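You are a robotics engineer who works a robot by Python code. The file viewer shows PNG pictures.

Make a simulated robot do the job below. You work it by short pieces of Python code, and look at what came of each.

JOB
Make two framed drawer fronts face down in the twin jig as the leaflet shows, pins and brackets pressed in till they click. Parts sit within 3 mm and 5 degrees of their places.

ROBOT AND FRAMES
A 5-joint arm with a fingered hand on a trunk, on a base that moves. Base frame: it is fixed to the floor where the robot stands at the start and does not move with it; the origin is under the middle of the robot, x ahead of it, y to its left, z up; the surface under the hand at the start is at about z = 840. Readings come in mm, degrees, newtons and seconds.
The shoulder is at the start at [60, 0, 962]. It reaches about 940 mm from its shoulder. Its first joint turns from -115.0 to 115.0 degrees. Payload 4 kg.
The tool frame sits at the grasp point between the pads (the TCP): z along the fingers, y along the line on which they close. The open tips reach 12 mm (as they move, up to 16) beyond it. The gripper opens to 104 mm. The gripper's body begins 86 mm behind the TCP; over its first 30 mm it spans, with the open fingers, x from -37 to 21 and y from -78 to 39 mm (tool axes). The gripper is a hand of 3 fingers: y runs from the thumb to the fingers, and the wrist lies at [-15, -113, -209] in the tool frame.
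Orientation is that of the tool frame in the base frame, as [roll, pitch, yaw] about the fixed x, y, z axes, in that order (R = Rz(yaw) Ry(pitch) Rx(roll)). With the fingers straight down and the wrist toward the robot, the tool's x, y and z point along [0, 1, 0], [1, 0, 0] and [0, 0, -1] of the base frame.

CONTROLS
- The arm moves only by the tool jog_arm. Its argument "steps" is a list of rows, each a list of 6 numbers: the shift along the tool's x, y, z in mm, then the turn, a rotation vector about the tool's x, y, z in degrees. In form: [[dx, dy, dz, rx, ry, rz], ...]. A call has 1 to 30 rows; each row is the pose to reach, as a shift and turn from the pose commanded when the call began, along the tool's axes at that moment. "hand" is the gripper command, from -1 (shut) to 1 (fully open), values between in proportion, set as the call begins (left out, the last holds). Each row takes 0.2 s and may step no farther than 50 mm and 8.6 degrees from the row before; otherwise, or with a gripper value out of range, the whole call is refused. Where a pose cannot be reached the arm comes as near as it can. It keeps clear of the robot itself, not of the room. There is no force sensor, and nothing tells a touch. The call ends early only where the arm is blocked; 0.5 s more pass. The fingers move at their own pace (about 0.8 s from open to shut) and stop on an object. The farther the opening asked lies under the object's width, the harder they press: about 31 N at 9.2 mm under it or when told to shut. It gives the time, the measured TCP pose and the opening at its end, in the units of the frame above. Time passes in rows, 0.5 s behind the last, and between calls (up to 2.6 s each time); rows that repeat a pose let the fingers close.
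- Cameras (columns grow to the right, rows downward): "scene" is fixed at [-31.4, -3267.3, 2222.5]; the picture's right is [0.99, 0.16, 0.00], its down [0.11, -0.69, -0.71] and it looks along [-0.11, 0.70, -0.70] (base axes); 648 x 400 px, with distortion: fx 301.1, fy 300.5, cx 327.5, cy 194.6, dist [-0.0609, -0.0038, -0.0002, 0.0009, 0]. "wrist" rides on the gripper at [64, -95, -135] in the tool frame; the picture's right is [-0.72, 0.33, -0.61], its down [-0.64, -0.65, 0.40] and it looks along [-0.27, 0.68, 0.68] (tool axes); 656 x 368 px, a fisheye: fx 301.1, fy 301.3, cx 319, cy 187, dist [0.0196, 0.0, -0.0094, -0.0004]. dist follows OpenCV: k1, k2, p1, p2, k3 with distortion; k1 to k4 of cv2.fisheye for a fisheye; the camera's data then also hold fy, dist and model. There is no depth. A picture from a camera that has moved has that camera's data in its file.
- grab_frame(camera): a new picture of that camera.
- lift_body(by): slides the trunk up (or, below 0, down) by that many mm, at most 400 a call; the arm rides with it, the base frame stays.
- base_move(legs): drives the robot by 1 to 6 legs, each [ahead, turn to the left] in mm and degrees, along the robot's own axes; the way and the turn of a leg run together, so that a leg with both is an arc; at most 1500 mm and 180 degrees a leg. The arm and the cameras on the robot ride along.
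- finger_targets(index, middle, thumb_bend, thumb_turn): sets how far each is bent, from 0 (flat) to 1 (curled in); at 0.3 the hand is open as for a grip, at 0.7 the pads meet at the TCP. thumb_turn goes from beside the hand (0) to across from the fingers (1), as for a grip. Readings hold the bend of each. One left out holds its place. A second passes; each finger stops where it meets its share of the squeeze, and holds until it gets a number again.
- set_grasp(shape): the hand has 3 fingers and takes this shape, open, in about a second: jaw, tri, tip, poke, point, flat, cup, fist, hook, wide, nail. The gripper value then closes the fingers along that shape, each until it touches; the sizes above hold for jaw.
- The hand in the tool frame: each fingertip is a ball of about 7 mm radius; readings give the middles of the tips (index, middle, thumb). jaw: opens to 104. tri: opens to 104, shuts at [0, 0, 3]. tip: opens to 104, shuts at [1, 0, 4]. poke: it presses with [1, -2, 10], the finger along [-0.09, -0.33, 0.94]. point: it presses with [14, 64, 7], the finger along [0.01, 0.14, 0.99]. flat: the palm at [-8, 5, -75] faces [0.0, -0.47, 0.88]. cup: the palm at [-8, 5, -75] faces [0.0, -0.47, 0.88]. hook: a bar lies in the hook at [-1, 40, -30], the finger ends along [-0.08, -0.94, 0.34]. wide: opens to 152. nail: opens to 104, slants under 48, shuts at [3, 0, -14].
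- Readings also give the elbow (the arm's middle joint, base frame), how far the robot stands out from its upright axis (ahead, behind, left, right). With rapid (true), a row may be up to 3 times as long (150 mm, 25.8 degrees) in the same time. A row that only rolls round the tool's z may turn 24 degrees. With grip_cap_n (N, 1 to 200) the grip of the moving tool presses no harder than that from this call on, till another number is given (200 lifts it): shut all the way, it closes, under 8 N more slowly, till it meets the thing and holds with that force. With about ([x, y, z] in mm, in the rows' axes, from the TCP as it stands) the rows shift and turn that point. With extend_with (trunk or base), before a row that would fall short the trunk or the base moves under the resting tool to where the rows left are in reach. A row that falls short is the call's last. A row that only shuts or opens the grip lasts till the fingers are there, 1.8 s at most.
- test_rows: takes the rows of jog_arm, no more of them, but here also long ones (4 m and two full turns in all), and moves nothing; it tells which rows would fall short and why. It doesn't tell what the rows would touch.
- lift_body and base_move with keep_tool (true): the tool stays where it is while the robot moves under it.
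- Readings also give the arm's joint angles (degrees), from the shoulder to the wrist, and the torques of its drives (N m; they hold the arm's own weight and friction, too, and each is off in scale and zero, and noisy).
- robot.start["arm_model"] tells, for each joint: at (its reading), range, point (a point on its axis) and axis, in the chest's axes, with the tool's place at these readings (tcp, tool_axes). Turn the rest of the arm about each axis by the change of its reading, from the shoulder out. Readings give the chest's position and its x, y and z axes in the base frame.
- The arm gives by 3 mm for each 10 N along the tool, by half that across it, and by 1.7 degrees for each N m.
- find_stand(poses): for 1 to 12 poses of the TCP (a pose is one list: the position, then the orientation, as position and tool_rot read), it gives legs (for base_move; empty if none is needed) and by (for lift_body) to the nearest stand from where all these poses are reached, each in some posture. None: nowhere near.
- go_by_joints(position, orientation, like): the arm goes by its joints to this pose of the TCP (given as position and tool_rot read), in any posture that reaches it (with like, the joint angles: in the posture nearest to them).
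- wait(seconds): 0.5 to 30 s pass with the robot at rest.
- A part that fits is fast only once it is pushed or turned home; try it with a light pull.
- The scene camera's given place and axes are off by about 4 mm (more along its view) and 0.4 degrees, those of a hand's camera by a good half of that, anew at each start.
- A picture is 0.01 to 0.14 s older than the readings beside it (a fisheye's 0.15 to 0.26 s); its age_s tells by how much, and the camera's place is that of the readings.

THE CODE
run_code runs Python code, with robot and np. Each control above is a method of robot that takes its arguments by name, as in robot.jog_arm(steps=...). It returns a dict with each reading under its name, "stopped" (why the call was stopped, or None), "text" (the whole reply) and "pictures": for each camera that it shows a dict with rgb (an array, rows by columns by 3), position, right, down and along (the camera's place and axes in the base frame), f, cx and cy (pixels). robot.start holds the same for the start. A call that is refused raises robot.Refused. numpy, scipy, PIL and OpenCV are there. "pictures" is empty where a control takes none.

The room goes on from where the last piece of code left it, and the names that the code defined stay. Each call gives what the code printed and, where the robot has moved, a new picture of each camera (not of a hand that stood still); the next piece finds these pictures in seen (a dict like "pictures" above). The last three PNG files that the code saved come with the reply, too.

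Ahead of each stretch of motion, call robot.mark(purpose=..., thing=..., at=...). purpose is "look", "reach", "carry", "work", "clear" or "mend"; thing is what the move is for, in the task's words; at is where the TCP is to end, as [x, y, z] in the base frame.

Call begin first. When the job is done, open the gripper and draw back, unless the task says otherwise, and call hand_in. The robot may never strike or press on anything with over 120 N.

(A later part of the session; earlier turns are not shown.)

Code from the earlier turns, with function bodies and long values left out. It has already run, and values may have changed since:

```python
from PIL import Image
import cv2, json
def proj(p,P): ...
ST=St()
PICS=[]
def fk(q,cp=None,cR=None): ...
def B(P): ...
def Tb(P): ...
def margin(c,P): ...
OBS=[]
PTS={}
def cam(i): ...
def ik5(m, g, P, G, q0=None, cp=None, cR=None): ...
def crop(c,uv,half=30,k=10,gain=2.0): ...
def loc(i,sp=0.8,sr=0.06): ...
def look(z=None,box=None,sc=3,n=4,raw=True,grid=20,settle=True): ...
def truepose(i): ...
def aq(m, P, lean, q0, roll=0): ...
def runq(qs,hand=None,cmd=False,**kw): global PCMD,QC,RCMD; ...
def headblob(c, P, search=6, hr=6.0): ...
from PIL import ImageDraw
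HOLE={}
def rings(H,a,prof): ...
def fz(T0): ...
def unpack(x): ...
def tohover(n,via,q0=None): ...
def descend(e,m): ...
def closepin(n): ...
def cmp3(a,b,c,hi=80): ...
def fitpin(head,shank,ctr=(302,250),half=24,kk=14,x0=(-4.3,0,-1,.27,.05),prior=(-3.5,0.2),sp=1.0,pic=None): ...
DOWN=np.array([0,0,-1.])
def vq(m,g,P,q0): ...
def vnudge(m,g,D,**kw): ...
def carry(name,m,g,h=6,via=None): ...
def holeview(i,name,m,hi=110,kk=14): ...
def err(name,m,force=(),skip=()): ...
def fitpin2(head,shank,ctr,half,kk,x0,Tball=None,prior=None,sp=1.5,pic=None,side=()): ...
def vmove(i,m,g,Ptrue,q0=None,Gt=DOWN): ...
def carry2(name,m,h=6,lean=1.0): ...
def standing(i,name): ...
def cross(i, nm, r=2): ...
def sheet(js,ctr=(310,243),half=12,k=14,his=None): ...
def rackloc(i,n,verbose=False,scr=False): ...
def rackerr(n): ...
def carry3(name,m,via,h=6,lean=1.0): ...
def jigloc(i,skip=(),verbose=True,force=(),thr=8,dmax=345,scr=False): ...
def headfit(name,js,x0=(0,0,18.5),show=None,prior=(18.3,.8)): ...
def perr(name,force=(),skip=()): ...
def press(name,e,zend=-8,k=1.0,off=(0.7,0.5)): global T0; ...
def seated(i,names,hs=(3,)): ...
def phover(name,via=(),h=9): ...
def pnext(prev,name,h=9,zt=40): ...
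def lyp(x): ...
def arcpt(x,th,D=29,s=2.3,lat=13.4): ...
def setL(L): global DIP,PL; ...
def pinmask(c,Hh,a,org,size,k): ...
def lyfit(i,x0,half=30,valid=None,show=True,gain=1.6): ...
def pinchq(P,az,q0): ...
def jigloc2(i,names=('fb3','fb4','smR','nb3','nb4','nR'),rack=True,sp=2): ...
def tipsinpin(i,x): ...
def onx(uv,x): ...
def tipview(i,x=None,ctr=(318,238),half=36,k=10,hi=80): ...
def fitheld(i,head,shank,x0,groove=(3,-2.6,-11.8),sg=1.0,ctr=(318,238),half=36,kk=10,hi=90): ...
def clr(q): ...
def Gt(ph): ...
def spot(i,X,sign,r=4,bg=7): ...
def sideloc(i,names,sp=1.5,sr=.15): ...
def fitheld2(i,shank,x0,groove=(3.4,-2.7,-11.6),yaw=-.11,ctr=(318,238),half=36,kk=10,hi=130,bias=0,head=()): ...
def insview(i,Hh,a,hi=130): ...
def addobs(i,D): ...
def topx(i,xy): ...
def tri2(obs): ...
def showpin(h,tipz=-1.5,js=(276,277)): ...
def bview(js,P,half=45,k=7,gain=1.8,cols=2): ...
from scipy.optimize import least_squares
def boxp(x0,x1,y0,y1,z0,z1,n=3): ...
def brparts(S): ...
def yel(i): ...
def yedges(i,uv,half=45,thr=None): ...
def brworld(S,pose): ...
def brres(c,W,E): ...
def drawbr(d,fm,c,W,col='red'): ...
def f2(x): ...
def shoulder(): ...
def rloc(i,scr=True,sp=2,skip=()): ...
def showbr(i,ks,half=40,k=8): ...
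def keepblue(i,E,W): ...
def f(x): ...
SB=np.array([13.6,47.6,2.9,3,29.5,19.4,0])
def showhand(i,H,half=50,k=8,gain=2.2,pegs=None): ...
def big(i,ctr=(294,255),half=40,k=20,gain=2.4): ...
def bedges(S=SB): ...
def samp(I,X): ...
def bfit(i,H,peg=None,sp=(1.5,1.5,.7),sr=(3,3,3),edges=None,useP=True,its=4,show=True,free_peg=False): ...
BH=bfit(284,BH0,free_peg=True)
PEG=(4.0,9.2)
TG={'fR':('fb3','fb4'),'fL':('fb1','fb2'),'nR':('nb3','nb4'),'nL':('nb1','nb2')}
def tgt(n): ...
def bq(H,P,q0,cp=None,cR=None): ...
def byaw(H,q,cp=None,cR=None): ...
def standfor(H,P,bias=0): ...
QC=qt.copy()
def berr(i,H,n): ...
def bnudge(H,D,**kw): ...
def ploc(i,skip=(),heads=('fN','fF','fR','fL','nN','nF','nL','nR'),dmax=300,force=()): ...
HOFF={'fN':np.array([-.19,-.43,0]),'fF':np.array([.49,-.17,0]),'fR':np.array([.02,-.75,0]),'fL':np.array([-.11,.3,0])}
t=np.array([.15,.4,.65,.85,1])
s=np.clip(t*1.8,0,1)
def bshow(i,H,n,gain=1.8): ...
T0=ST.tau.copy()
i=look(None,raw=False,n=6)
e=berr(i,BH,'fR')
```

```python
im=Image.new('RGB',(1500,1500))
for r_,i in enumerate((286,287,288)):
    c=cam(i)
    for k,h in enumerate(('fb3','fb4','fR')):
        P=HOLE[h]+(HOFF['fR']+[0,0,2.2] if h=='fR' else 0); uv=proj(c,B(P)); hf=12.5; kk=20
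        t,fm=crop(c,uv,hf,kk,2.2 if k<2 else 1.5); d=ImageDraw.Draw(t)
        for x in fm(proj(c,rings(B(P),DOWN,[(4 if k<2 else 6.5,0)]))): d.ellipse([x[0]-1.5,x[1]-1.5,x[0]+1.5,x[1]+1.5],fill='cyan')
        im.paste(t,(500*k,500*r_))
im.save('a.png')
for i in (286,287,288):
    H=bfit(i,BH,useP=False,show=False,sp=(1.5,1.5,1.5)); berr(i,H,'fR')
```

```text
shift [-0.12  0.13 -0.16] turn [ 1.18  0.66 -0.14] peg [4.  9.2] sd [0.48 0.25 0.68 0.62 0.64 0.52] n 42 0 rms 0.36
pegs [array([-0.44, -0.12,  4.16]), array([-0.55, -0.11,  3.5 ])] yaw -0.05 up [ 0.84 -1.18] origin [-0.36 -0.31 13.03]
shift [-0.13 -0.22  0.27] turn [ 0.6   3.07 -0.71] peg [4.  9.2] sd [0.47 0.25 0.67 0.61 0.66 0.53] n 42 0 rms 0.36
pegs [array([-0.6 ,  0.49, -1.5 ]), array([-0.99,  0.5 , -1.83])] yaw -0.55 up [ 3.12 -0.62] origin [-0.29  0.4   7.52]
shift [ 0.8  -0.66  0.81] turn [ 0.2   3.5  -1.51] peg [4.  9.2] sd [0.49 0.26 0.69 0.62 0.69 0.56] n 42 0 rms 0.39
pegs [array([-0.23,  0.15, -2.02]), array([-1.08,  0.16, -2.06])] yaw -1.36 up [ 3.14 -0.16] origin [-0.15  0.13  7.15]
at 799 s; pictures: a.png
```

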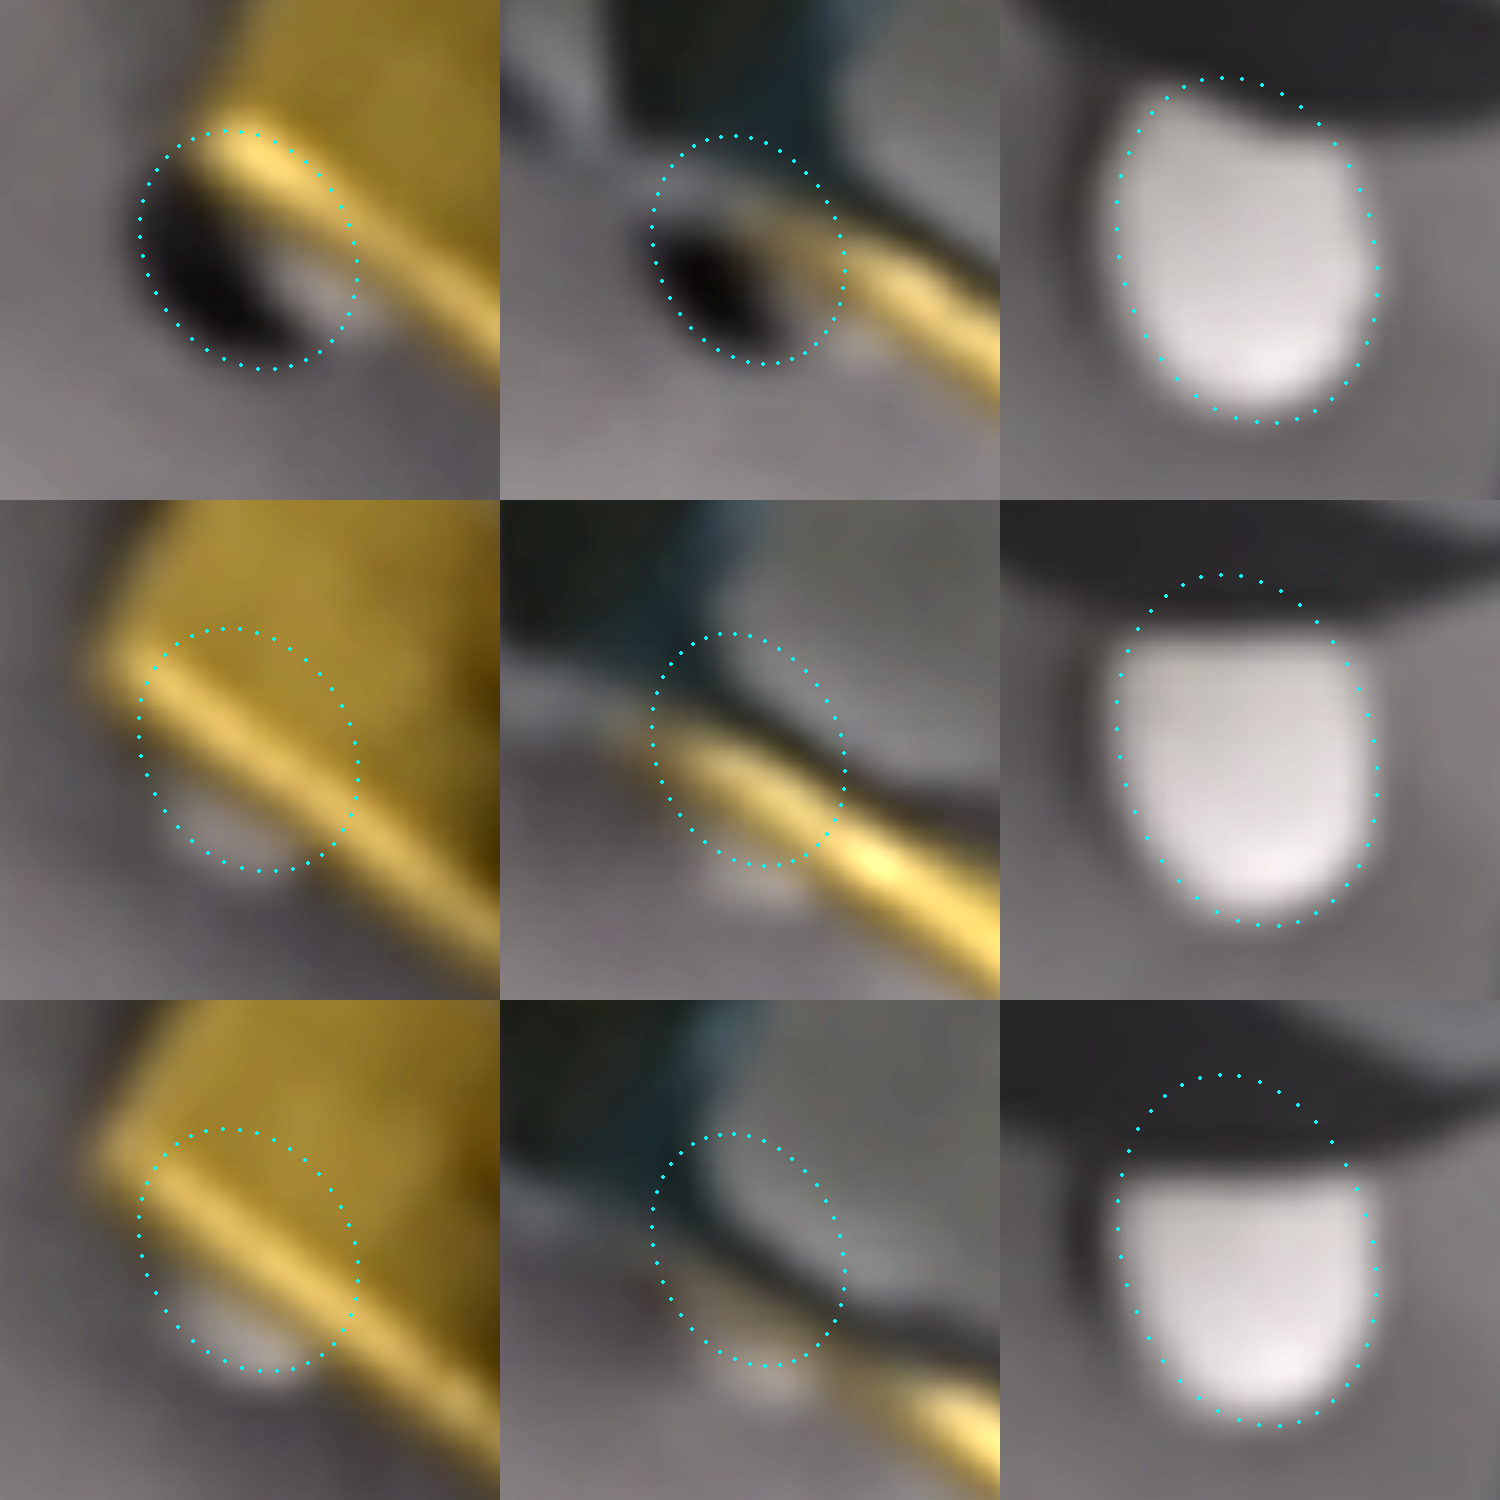

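```python
robot.mark(purpose='mend',thing='bracket',at=[float(x) for x in B(tgt('fR')+[0,0,25])])
bnudge(BH,[[.5,.2,5],[1.0,.3,10],[1.5,.4,14.5]])
print(fz(T0))
i=look(None,raw=False,n=8); ploc(i,skip=('fb3','fb4')); e=berr(i,BH,'fR'); print(ST.tips)
H=bfit(i,BH,useP=False,show=False,sp=(1.5,1.5,1.5)); berr(i,H,'fR')
def pegview(js,n):
    im=Image.new('RGB',(1000,500*len(js)))
    for r_,i in enumerate(js):
        c=cam(i)
        for k,h in enumerate(TG[n]):
            P=HOLE[h]; uv=proj(c,B(P)); t,fm=crop(c,uv,12.5,20,2.2); d=ImageDraw.Draw(t)
            for x in fm(proj(c,rings(B(P),DOWN,[(4,0)]))): d.ellipse([x[0]-1.5,x[1]-1.5,x[0]+1.5,x[1]+1.5],fill='cyan')
            im.paste(t,(500*k,500*r_))
    im.save('b.png')
pegview([i],'fR'); bshow(i,BH,'fR')
```

```text
t 800.5 stop None T [ 711.81 -178.03  897.6 ] rpy [177.1, -0.4, 131.1] w 0.2 q [ 92.   37.9 101.7   0.6   0.7] tau [ -0.84 -16.63  -6.82  -0.83   0.09] base [226.1 -99.3 133.6] cz 1102.6
   off target [2.51 1.77 3.45] [-0.19 -0.38  0.11  0.18  0.  ]
[ 0.2 -0.2 -0.1]
pic 289
loc [ 0.87  1.55 -0.94 -0.07  0.01 -0.15] res 0.12 3
loc [ 0.87  1.55 -0.94 -0.07  0.01 -0.15] res 0.12 3
loc [ 1.32  0.87 -0.23 -0.07  0.18 -0.14] res 0.36 6
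loc [ 1.32  0.87 -0.22 -0.07  0.19 -0.14] res 0.36 6
{'fN': [-0.19, -0.36], 'fF': [0.69, -0.11], 'fL': [-0.11, 0.37]} ['hfb1', 'hfb2', 'hsfL', 'pfN', 'pfF', 'pfL']
pegs [array([-2.32,  0.68,  1.87]), array([-2.32,  0.68,  1.9 ])] yaw 0.15 up [0.09 0.04] origin [-2.31  0.68 11.08]
[[  5.1   5.5   3.9]
 [-11.2   6.    2.5]
 [  0.1  -6.1   2.6]]
shift [ 0.47 -0.89  0.38] turn [ 0.36  3.6  -1.68] peg [4.  9.2] sd [0.48 0.26 0.68 0.62 0.69 0.55] n 42 0 rms 0.39
pegs [array([-2.71, -0.07,  2.38]), array([-3.65, -0.06,  2.24])] yaw -1.54 up [ 3.68 -0.36] origin [-2.59 -0.12 11.49]
at 801 s; pictures: scene, wrist, b.png, a.png
```

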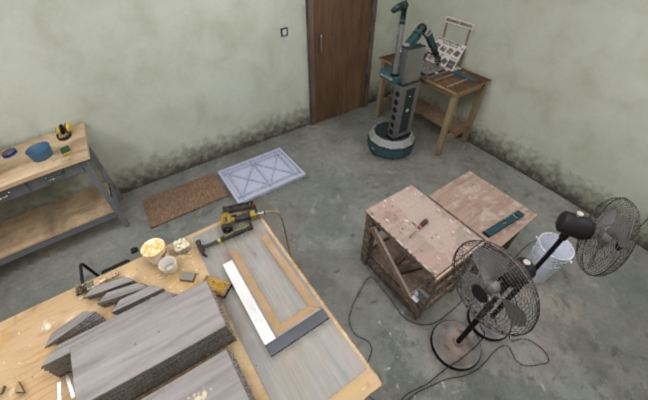

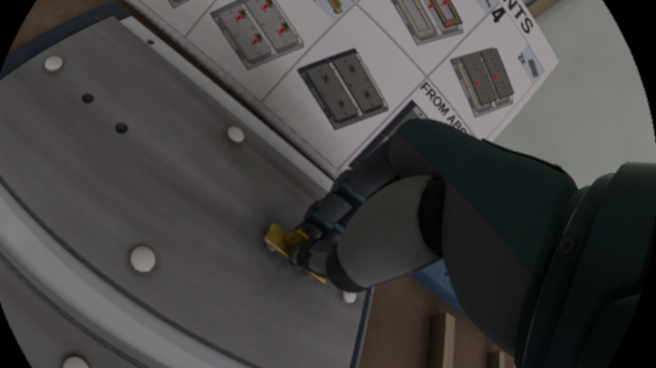

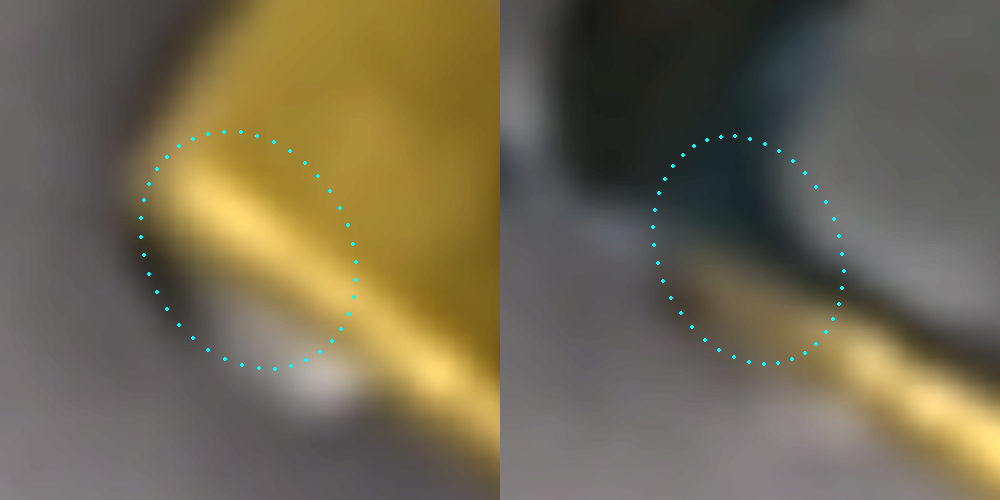

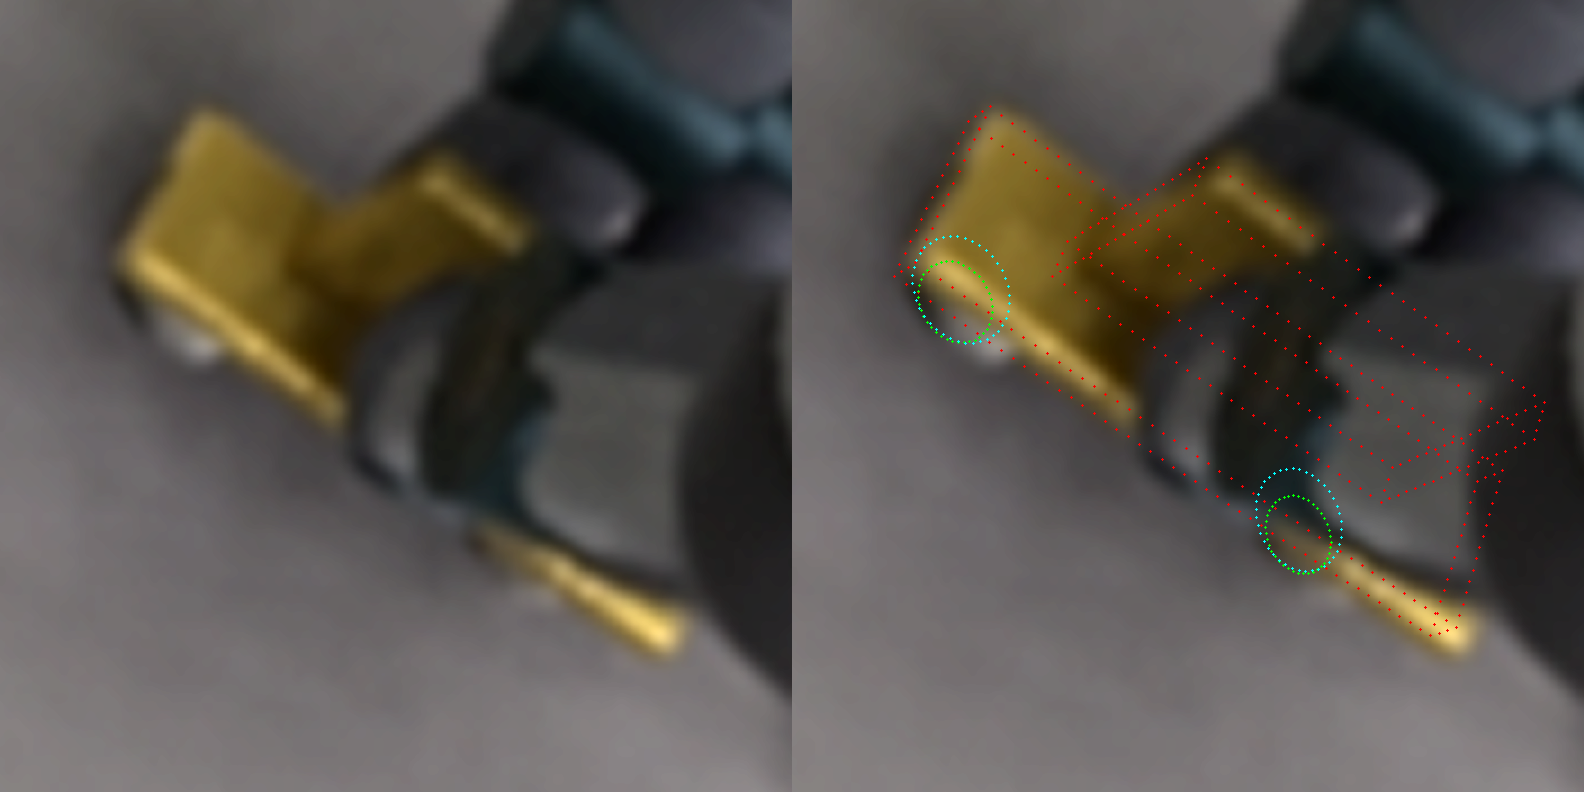

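```python
def circfit(i,P,sign,r0=4.,arcs=(0,360),ch=None):
    # outline of a disc lying in the plane z=P[2]
    c=cam(i); A=PICS[i]['rgb'].astype(np.float32); G=cv2.GaussianBlur(A.mean(2) if ch is None else A[...,ch],(0,0),.4); E=[]
    for th in np.radians(np.arange(arcs[0],arcs[1],8)):
        rr=np.arange(r0-2,r0+2.2,.1); X=P+np.c_[rr*np.cos(th),rr*np.sin(th),0*rr]; pr=samp(G,proj(c,B(X))[None])[0]; g=-sign*np.gradient(pr)
        w=np.clip(g-.6*g.max(),0,None)
        if g.max()>.3: E.append((X*w[:,None]).sum(0)[:2]/w.sum()-P[:2])
    return np.array(E)
for i,P,nm in ((284,Tb(PTS['rb0a']),'rack a'),(284,Tb(PTS['rb0b']),'rack b'),(284,Tb(PTS['rh0']),'rack pin'),(285,HOLE['fb3'],'fb3'),(285,HOLE['fb4'],'fb4'),(280,HOLE['nb4'],'nb4'),(280,HOLE['nb3'],'nb3')):
    E=circfit(i,P,-1); r=least_squares(lambda x:np.linalg.norm(E-x[:2],axis=1)-x[2],[0,0,4],loss='cauchy',f_scale=.2); print(nm,r.x,np.std(r.fun).round(2))
import matplotlib; matplotlib.use('Agg'); import matplotlib.pyplot as plt
```

```text
rack a [0.71 0.13 4.27] 0.07
rack b [0.55 0.12 4.18] 0.06
rack pin [0.4  0.14 3.27] 0.07
fb3 [0.29 0.17 3.95] 0.1
fb4 [0.19 0.22 3.91] 0.12
nb4 [0.18 0.03 4.08] 0.08
nb3 [0.23 0.05 4.07] 0.06
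Traceback (most recent call last):
  File "code417", line 11, in <module>
    import matplotlib; matplotlib.use('Agg'); import matplotlib.pyplot as plt
    ^^^^^^^^^^^^^^^^^
ModuleNotFoundError: No module named 'matplotlib'
at 801 s; pictures: none, as the robot has not moved
```

```python
def planeview(js,n,z=0,gain=2.6):
    sc=36; im=Image.new('RGB',(2*504,504*len(js)))
    for r_,i in enumerate(js):
        c=cam(i)
        for k,h in enumerate(TG[n]):
            g=(np.arange(504)-251.5)/sc; U,V=np.meshgrid(-g,-g,indexing='ij'); X=HOLE[h]+np.stack([U,V,0*U+z],-1)
            uv=proj(c,B(X.reshape(-1,3))).reshape(504,504,2); t=samp(PICS[i]['rgb'].astype(np.float32),uv)
            t=Image.fromarray(np.clip((t-15)*gain*1.2,0,255).astype(np.uint8)); d=ImageDraw.Draw(t)
            for th in np.radians(np.arange(0,360,8)):
                x=251.5+4*sc*np.cos(th); y=251.5+4*sc*np.sin(th); d.ellipse([x-1.5,y-1.5,x+1.5,y+1.5],fill='cyan')
            d.line([246,251,257,251],fill='red'); d.line([251,246,251,257],fill='red'); im.paste(t,(504*k,504*r_))
    im.save('a.png')
planeview([285,287,288],'fR')
```

```text
at 801 s; pictures: a.png
```

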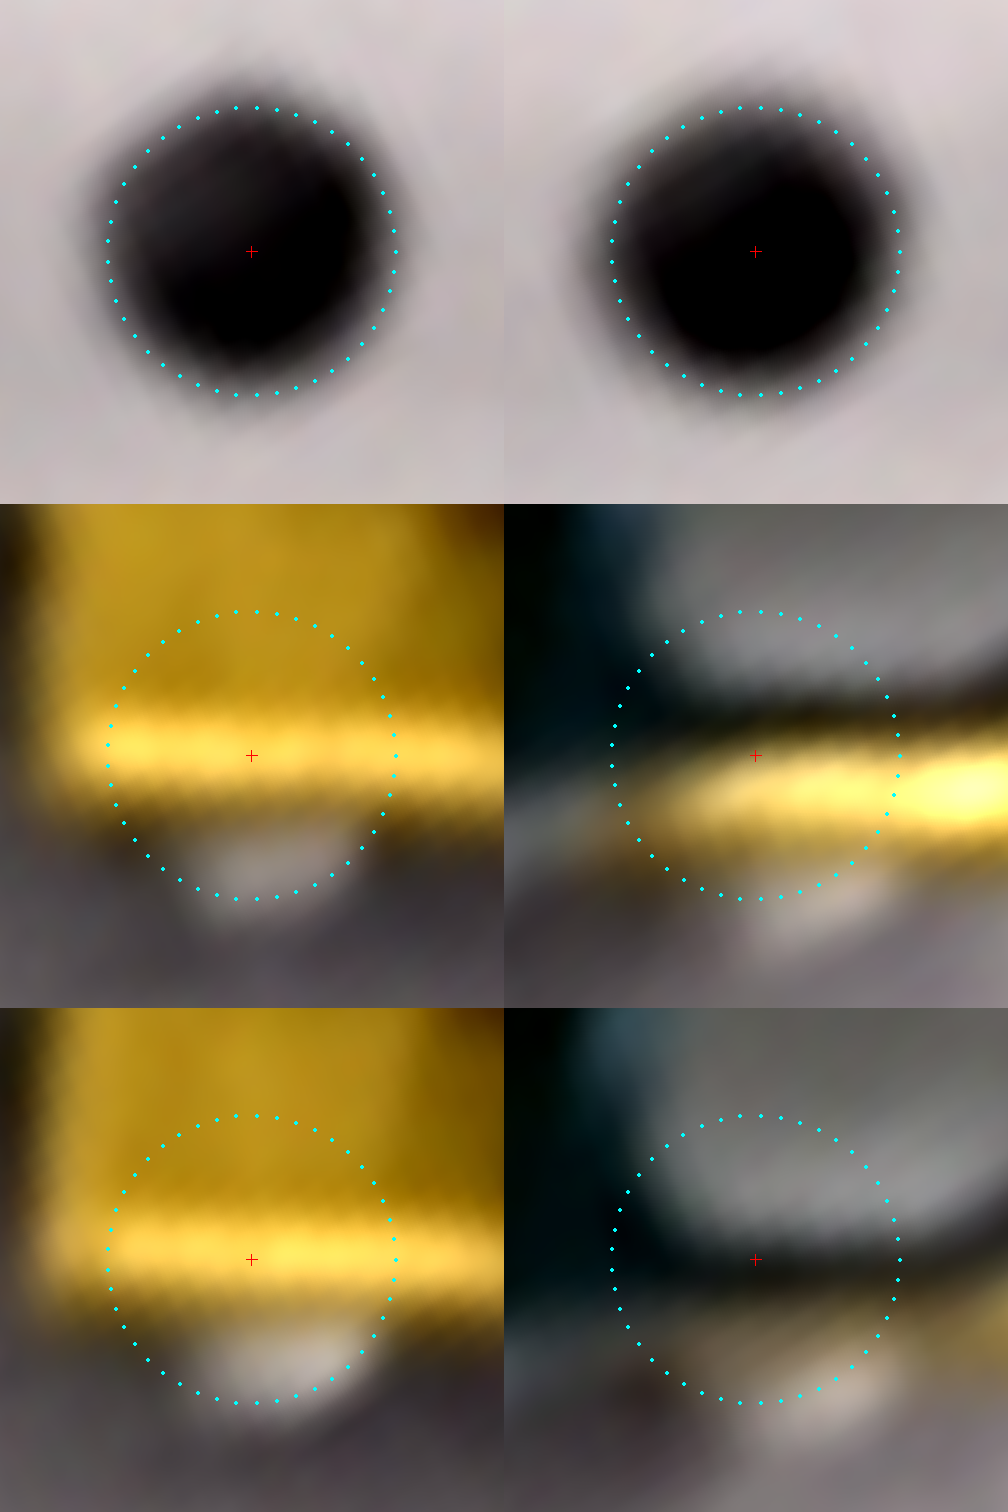

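```python
BH2=H
def bnudge2(H,D,dq5=0,dl=0,**kw):
    # shift the peg tips' middle; roll and lean change on the way
    m=H[0]+H[1]@[0,0,-7.5]; p,R=fk(QC); Pc=Tb(p+R@m); ln=np.degrees(np.arcsin(-R[2,1])); D=np.atleast_2d(D); n=len(D)
    dq5=np.broadcast_to(dq5,n); dl=np.broadcast_to(dl,n)
    qs=[aq(m,Pc+x,ln+b,QC,QC[4]+a) for x,a,b in zip(D,dq5,dl)]
    print('yaw change',byaw(H,qs[-1])-byaw(H,QC))
    return runq(qs,cmd=True,**kw)
for a in (-1.5,1.5):
    m_=BH2[0]+BH2[1]@[0,0,-7.5]; p_,R_=fk(QC); q=aq(m_,Tb(p_+R_@m_),np.degrees(np.arcsin(-R_[2,1])),QC,QC[4]+a); print(a,byaw(BH2,q)-byaw(BH2,QC))
```

```text
-1.5 1.275623889280538
1.5 -1.2742126918782768
at 801 s; pictures: none, as the robot has not moved
```

```python
robot.mark(purpose='carry',thing='bracket',at=[float(x) for x in B(tgt('fR')+[0,0,18])])
bnudge2(BH2,[(0.3,0,-1.5),(0.6,0,-3.2),(1.0,0,-4.0),(1.5,0,-4.3),(2.0,0,-4.6),(2.6,0,-4.9),(3.2,0,-5.2)],dq5=[-1.2,-1.6,-1.6,-1.6,-1.6,-1.6,-1.6])
print(fz(T0))
def bcheck(n,H,skip=None):
    i=look(None,raw=False,n=8); ploc(i,skip=TG[n] if skip is None else skip); berr(i,H,n); print(ST.tips.ravel())
    H2=bfit(i,H,useP=False,show=False,sp=(1.5,1.5,1.5)); e=berr(i,H2,n); planeview([i],n); Image.open('a.png').save('b.png'); bshow(i,H2,n); return i,H2,e
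i,H,e=bcheck('fR',BH2)
```

```text
yaw change 1.3730979025068668
t 802.7 stop None T [ 717.34 -178.78  893.8 ] rpy [177.2, 0.4, 132.2] w 0.2 q [ 91.8  39.1 100.3   0.8  -0.8] tau [ -0.6  -16.57  -7.07  -1.03   0.08] base [226.1 -99.3 133.6] cz 1102.7
   off target [2.29 2.65 3.94] [-0.25 -0.18 -0.46  0.54  0.1 ]
[-1.1  0.2  0.6]
pic 290
loc [ 0.49  0.95 -2.46 -0.07  0.04 -0.12] res 0.1 3
loc [ 0.49  0.93 -2.43 -0.07  0.04 -0.12] res 0.1 3
loc [ 0.92  0.14 -1.22 -0.15  0.21 -0.09] res 0.34 6
loc [ 0.93  0.13 -1.21 -0.15  0.22 -0.09] res 0.34 6
{'fN': [-0.2, -0.38], 'fF': [0.72, -0.03], 'fL': [-0.05, 0.37]} ['hfb1', 'hfb2', 'hsfL', 'pfN', 'pfF', 'pfL']
pegs [array([ 2.46, -0.21, -2.34]), array([ 2.19, -0.21, -1.96])] yaw -0.33 up [3.75 0.65] origin [ 2.93 -0.1   7.03]
[  5.1   5.5   3.9 -11.2   6.    2.5   0.1  -6.1   2.6]
shift [ 0.36 -0.29 -0.37] turn [0.45 2.15 0.46] peg [4.  9.2] sd [0.51 0.24 0.62 0.57 0.69 0.56] n 42 0 rms 0.29
pegs [array([ 1.88, -0.34, -2.53]), array([ 1.85, -0.34, -2.43])] yaw 0.10 up [5.89 0.2 ] origin [ 2.81 -0.31  6.67]
at 803 s; pictures: scene, wrist, b.png, a.png
```

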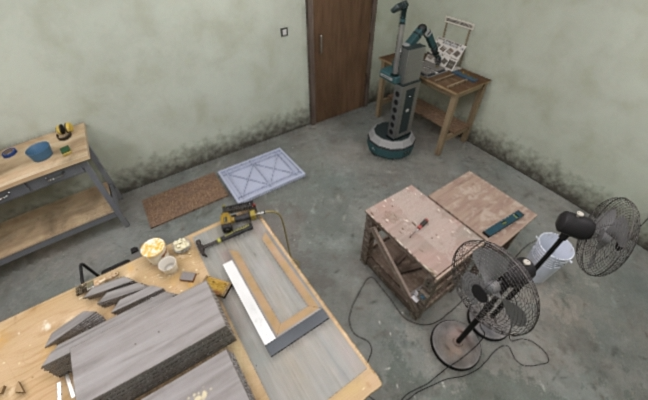

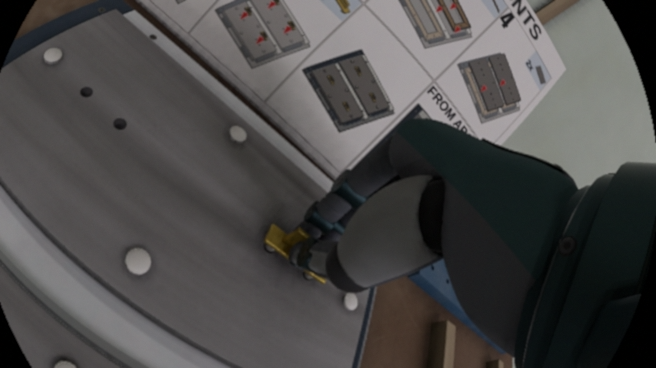

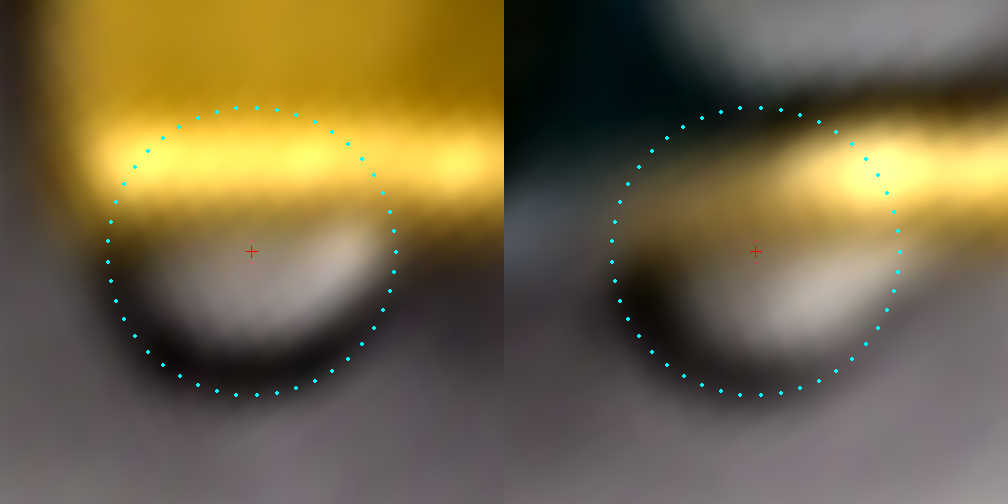

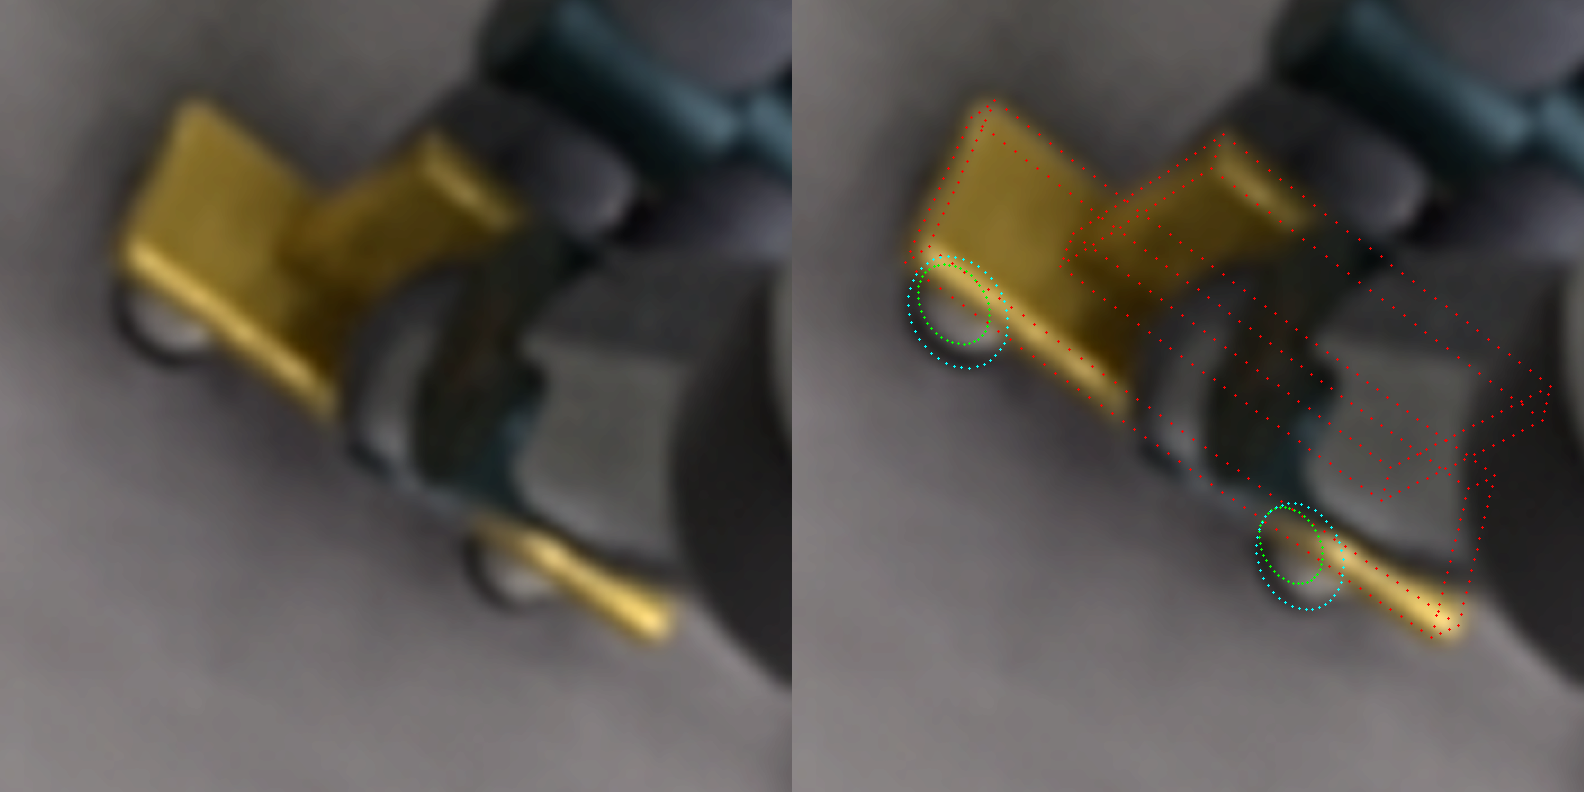

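```python
BH3=H
robot.mark(purpose='work',thing='bracket',at=[float(x) for x in B(tgt('fR')+[0,0,14])])
bnudge2(BH3,[(-0.2,0.2,-1.6),(-0.8,0.3,-3.2),(-1.6,0.3,-4.8),(-2.4,0.3,-6.4),(-3,0.3,-8)])
print(fz(T0))
i,H,e=bcheck('fR',BH3)
```

```text
yaw change 0.016106424091030663
t 804.5 stop None T [ 715.   -178.75  884.6 ] rpy [177.0, 0.6, 132.4] w 0.2 q [ 91.8  39.7 100.9  -0.6  -0.8] tau [ -1.09 -14.5   -4.34  -0.28   0.08] base [226.1 -99.3 133.6] cz 1102.7
   off target [3.42 2.36 4.35] [-0.23 -0.16 -0.52  0.39  0.1 ]
[ 0.9 -0.7  3.8]
pic 291
loc [ 0.95  2.48 -1.56 -0.07  0.01 -0.07] res 0.1 3
loc [ 0.95  2.46 -1.54 -0.07  0.01 -0.06] res 0.1 3
loc [ 1.26  1.55 -0.31 -0.14  0.17 -0.05] res 0.46 6
loc [ 1.28  1.55 -0.3  -0.15  0.17 -0.05] res 0.46 6
{'fN': [-0.2, -0.39], 'fF': [0.68, -0.05], 'fL': [-0.05, 0.35]} ['hfb1', 'hfb2', 'hsfL', 'pfN', 'pfF', 'pfL']
pegs [array([ -0.22,  -0.21, -10.17]), array([ -0.23,  -0.21, -10.09])] yaw 0.12 up [5.6  0.15] origin [ 0.67 -0.19 -0.98]
[  5.1   5.5   3.9 -11.2   6.    2.5   0.1  -6.1   2.6]
shift [ 0.34 -0.23 -0.21] turn [-0.56 -3.9  -0.03] peg [4.  9.2] sd [0.54 0.25 0.61 0.58 0.66 0.56] n 42 0 rms 0.35
pegs [array([  1.54,  -0.65, -10.66]), array([  1.53,  -0.65, -10.27])] yaw 0.13 up [1.71 0.7 ] origin [ 1.81 -0.54 -1.27]
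at 805 s; pictures: scene, wrist, b.png, a.png
```

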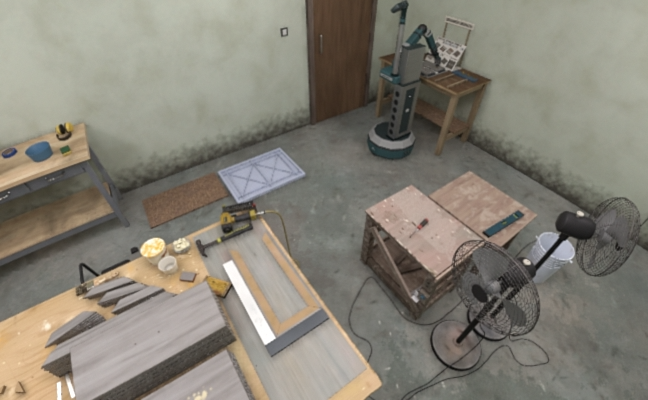

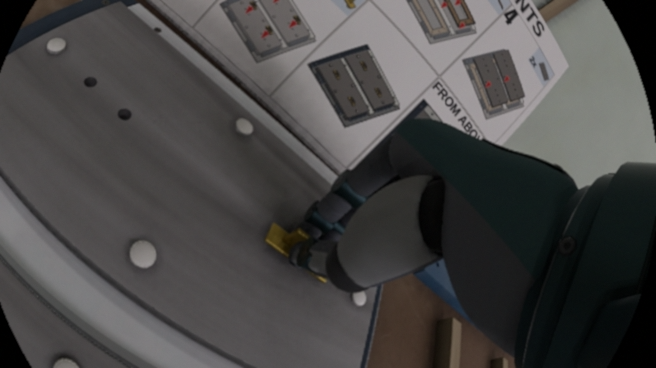

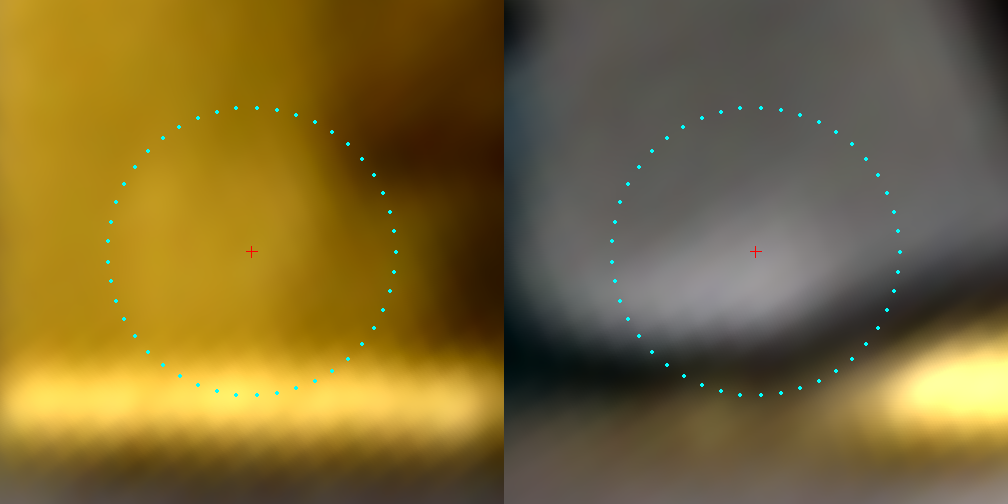

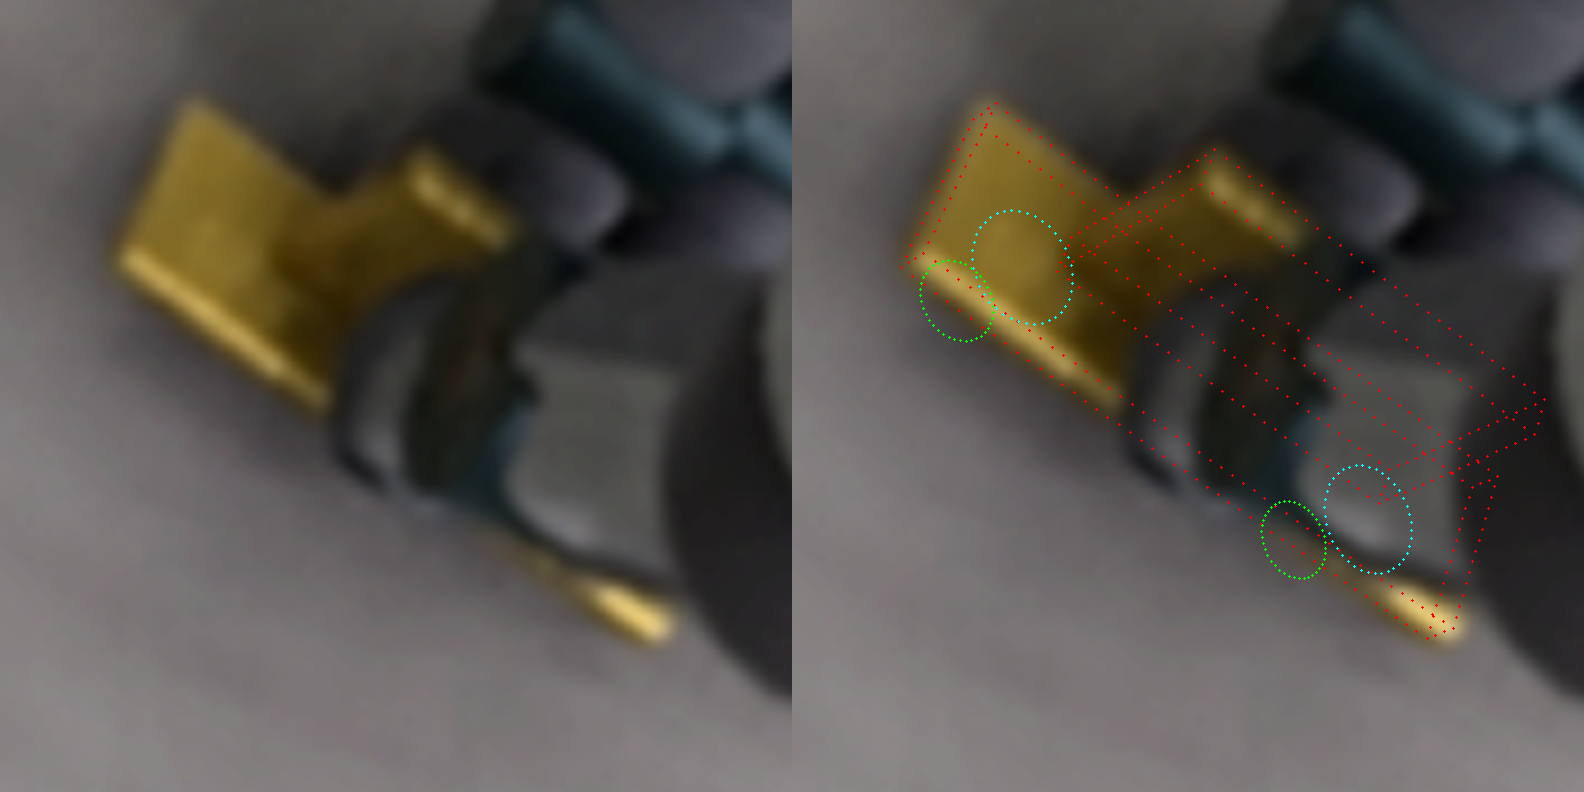

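```python
BH4=H
bnudge2(BH4,[(-0.4,0,-3),(-0.8,-.2,-6),(-1.2,-.4,-9),(-1.5,-.6,-12),(-1.8,-.8,-14)])
print(fz(T0))
i,H,e=bcheck('fR',BH4)
```

```text
yaw change -0.08108102671027813
t 806.2 stop None T [ 715.86 -179.16  884.8 ] rpy [176.2, 0.5, 132.4] w 0.3 q [ 91.9  40.1 101.2  -2.   -0.8] tau [-1.11 -1.61  2.99  2.29 -0.11] base [226.1 -99.3 133.7] cz 1102.6
   off target [ 3.99  2.39 16.04] [-0.21 -1.25 -0.47  0.73  0.1 ]
[ 0.6 -0.8 24.3]
pic 292
loc [-0.48  1.1  -0.99 -0.09  0.07 -0.01] res 0.11 3
loc [-0.48  1.09 -0.98 -0.09  0.07 -0.01] res 0.11 3
loc [-0.41  0.63 -0.42 -0.11  0.18 -0.06] res 0.18 6
loc [-0.4   0.63 -0.42 -0.11  0.18 -0.05] res 0.18 6
{'fN': [-0.18, -0.43], 'fF': [0.63, -0.08], 'fL': [-0.04, 0.31]} ['hfb1', 'hfb2', 'hsfL', 'pfN', 'pfF', 'pfL']
pegs [array([  1.98,  -1.12, -12.8 ]), array([  1.96,  -1.12, -12.41])] yaw 0.11 up [0.94 0.71] origin [ 2.12 -1.01 -3.41]
[  5.1   5.5   3.9 -11.2   6.    2.5   0.1  -6.1   2.6]
shift [ 0.21 -0.46  0.27] turn [ 1.45 -0.57 -0.16] peg [4.  9.2] sd [0.51 0.25 0.66 0.62 0.65 0.56] n 42 0 rms 0.35
pegs [array([  2.46,  -1.05, -12.12]), array([  2.34,  -1.04, -12.54])] yaw -0.07 up [ 0.38 -0.74] origin [ 2.46 -1.16 -3.13]
at 807 s; pictures: scene, wrist, b.png, a.png
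```

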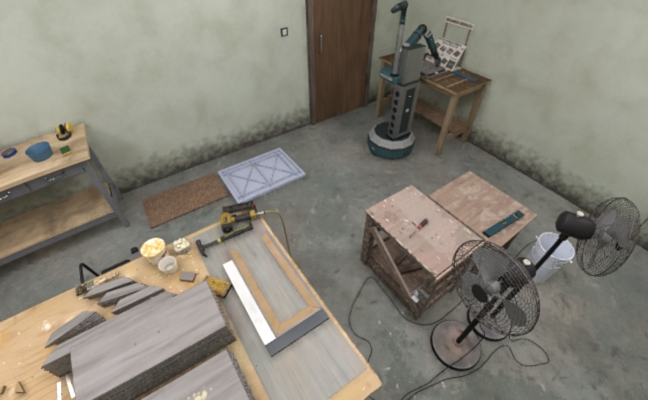

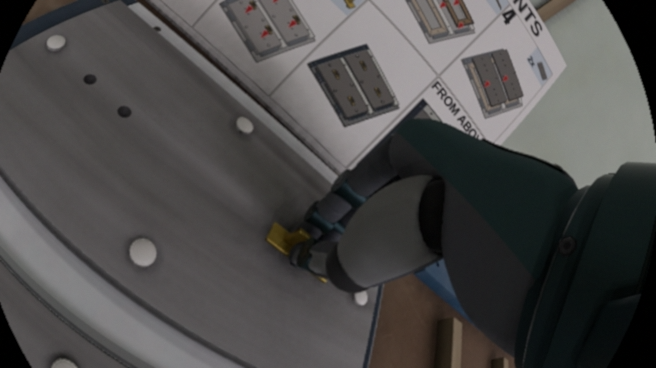

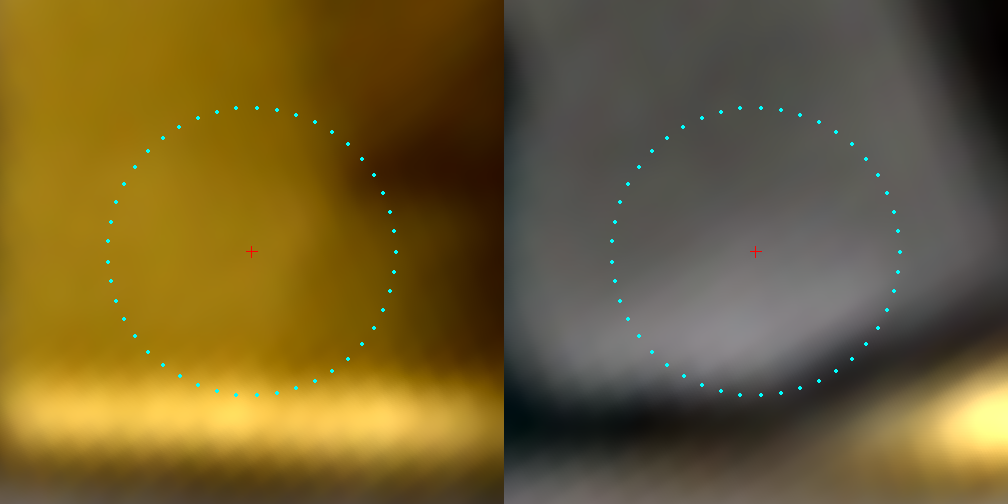

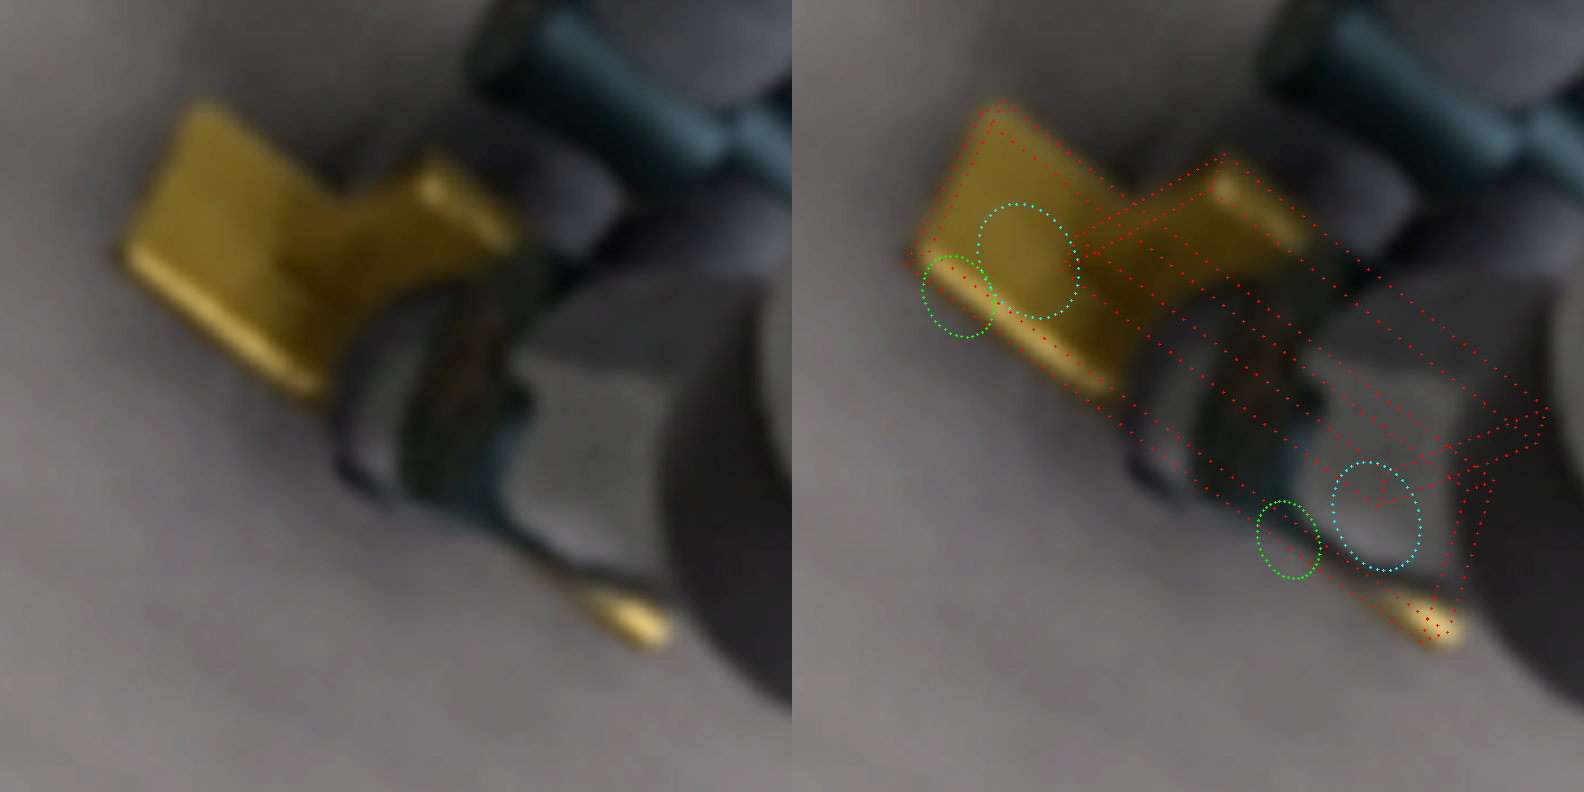

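```python
BH5=H
bnudge2(BH5,[(0.5,.3,5),(1.2,.6,11),(2,.8,16),(2.6,.8,19),(2.9,.8,20.5)])
print(fz(T0))
i,H,e=bcheck('fR',BH5)
```

```text
yaw change 0.08555135113770336
t 808.1 stop None T [ 715.18 -176.7   889.  ] rpy [177.3, 0.6, 132.5] w 0.2 q [ 91.8  39.  101.2   0.   -0.8] tau [ -0.29 -19.72  -8.03  -1.23   0.09] base [226.1 -99.3 133.7] cz 1102.0
   off target [2.6  1.54 0.22] [-0.23 -0.23  0.01  0.13  0.1 ]
[ 1.6  0.6 -5.3]
pic 293
loc [ 1.98 -0.4  -0.54  0.15 -0.02  0.16] res 0.45 3
loc [ 1.98 -0.39 -0.55  0.15 -0.02  0.16] res 0.45 3
loc [ 3.78 -0.95 -2.12  0.58  0.81 -0.05] res 0.63 6
loc [ 3.76 -0.96 -2.1   0.58  0.81 -0.05] res 0.63 6
{'fN': [-0.13, -0.38], 'fF': [1.16, -0.02], 'fL': [-0.16, 0.42]} ['hfb1', 'hfb2', 'hsfL', 'pfN', 'pfF', 'pfL']
pegs [array([ 1.32, -0.48, -9.14]), array([  1.25,  -0.46, -10.11])] yaw 0.02 up [ 1.32 -1.75] origin [ 1.5  -0.75 -0.43]
[  5.1   5.8   4.2 -10.7   7.2   3.8   0.1  -6.1   2.6]
shift [-0.24  0.34 -0.45] turn [-1.41 -1.23  0.37] peg [4.  9.2] sd [0.5  0.27 0.66 0.61 0.64 0.52] n 42 0 rms 0.30
pegs [array([ 1.42, -0.64, -9.97]), array([  1.57,  -0.64, -10.16])] yaw 0.41 up [ 0.08 -0.34] origin [ 1.51 -0.69 -0.87]
at 809 s; pictures: scene, wrist, b.png, a.png
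```

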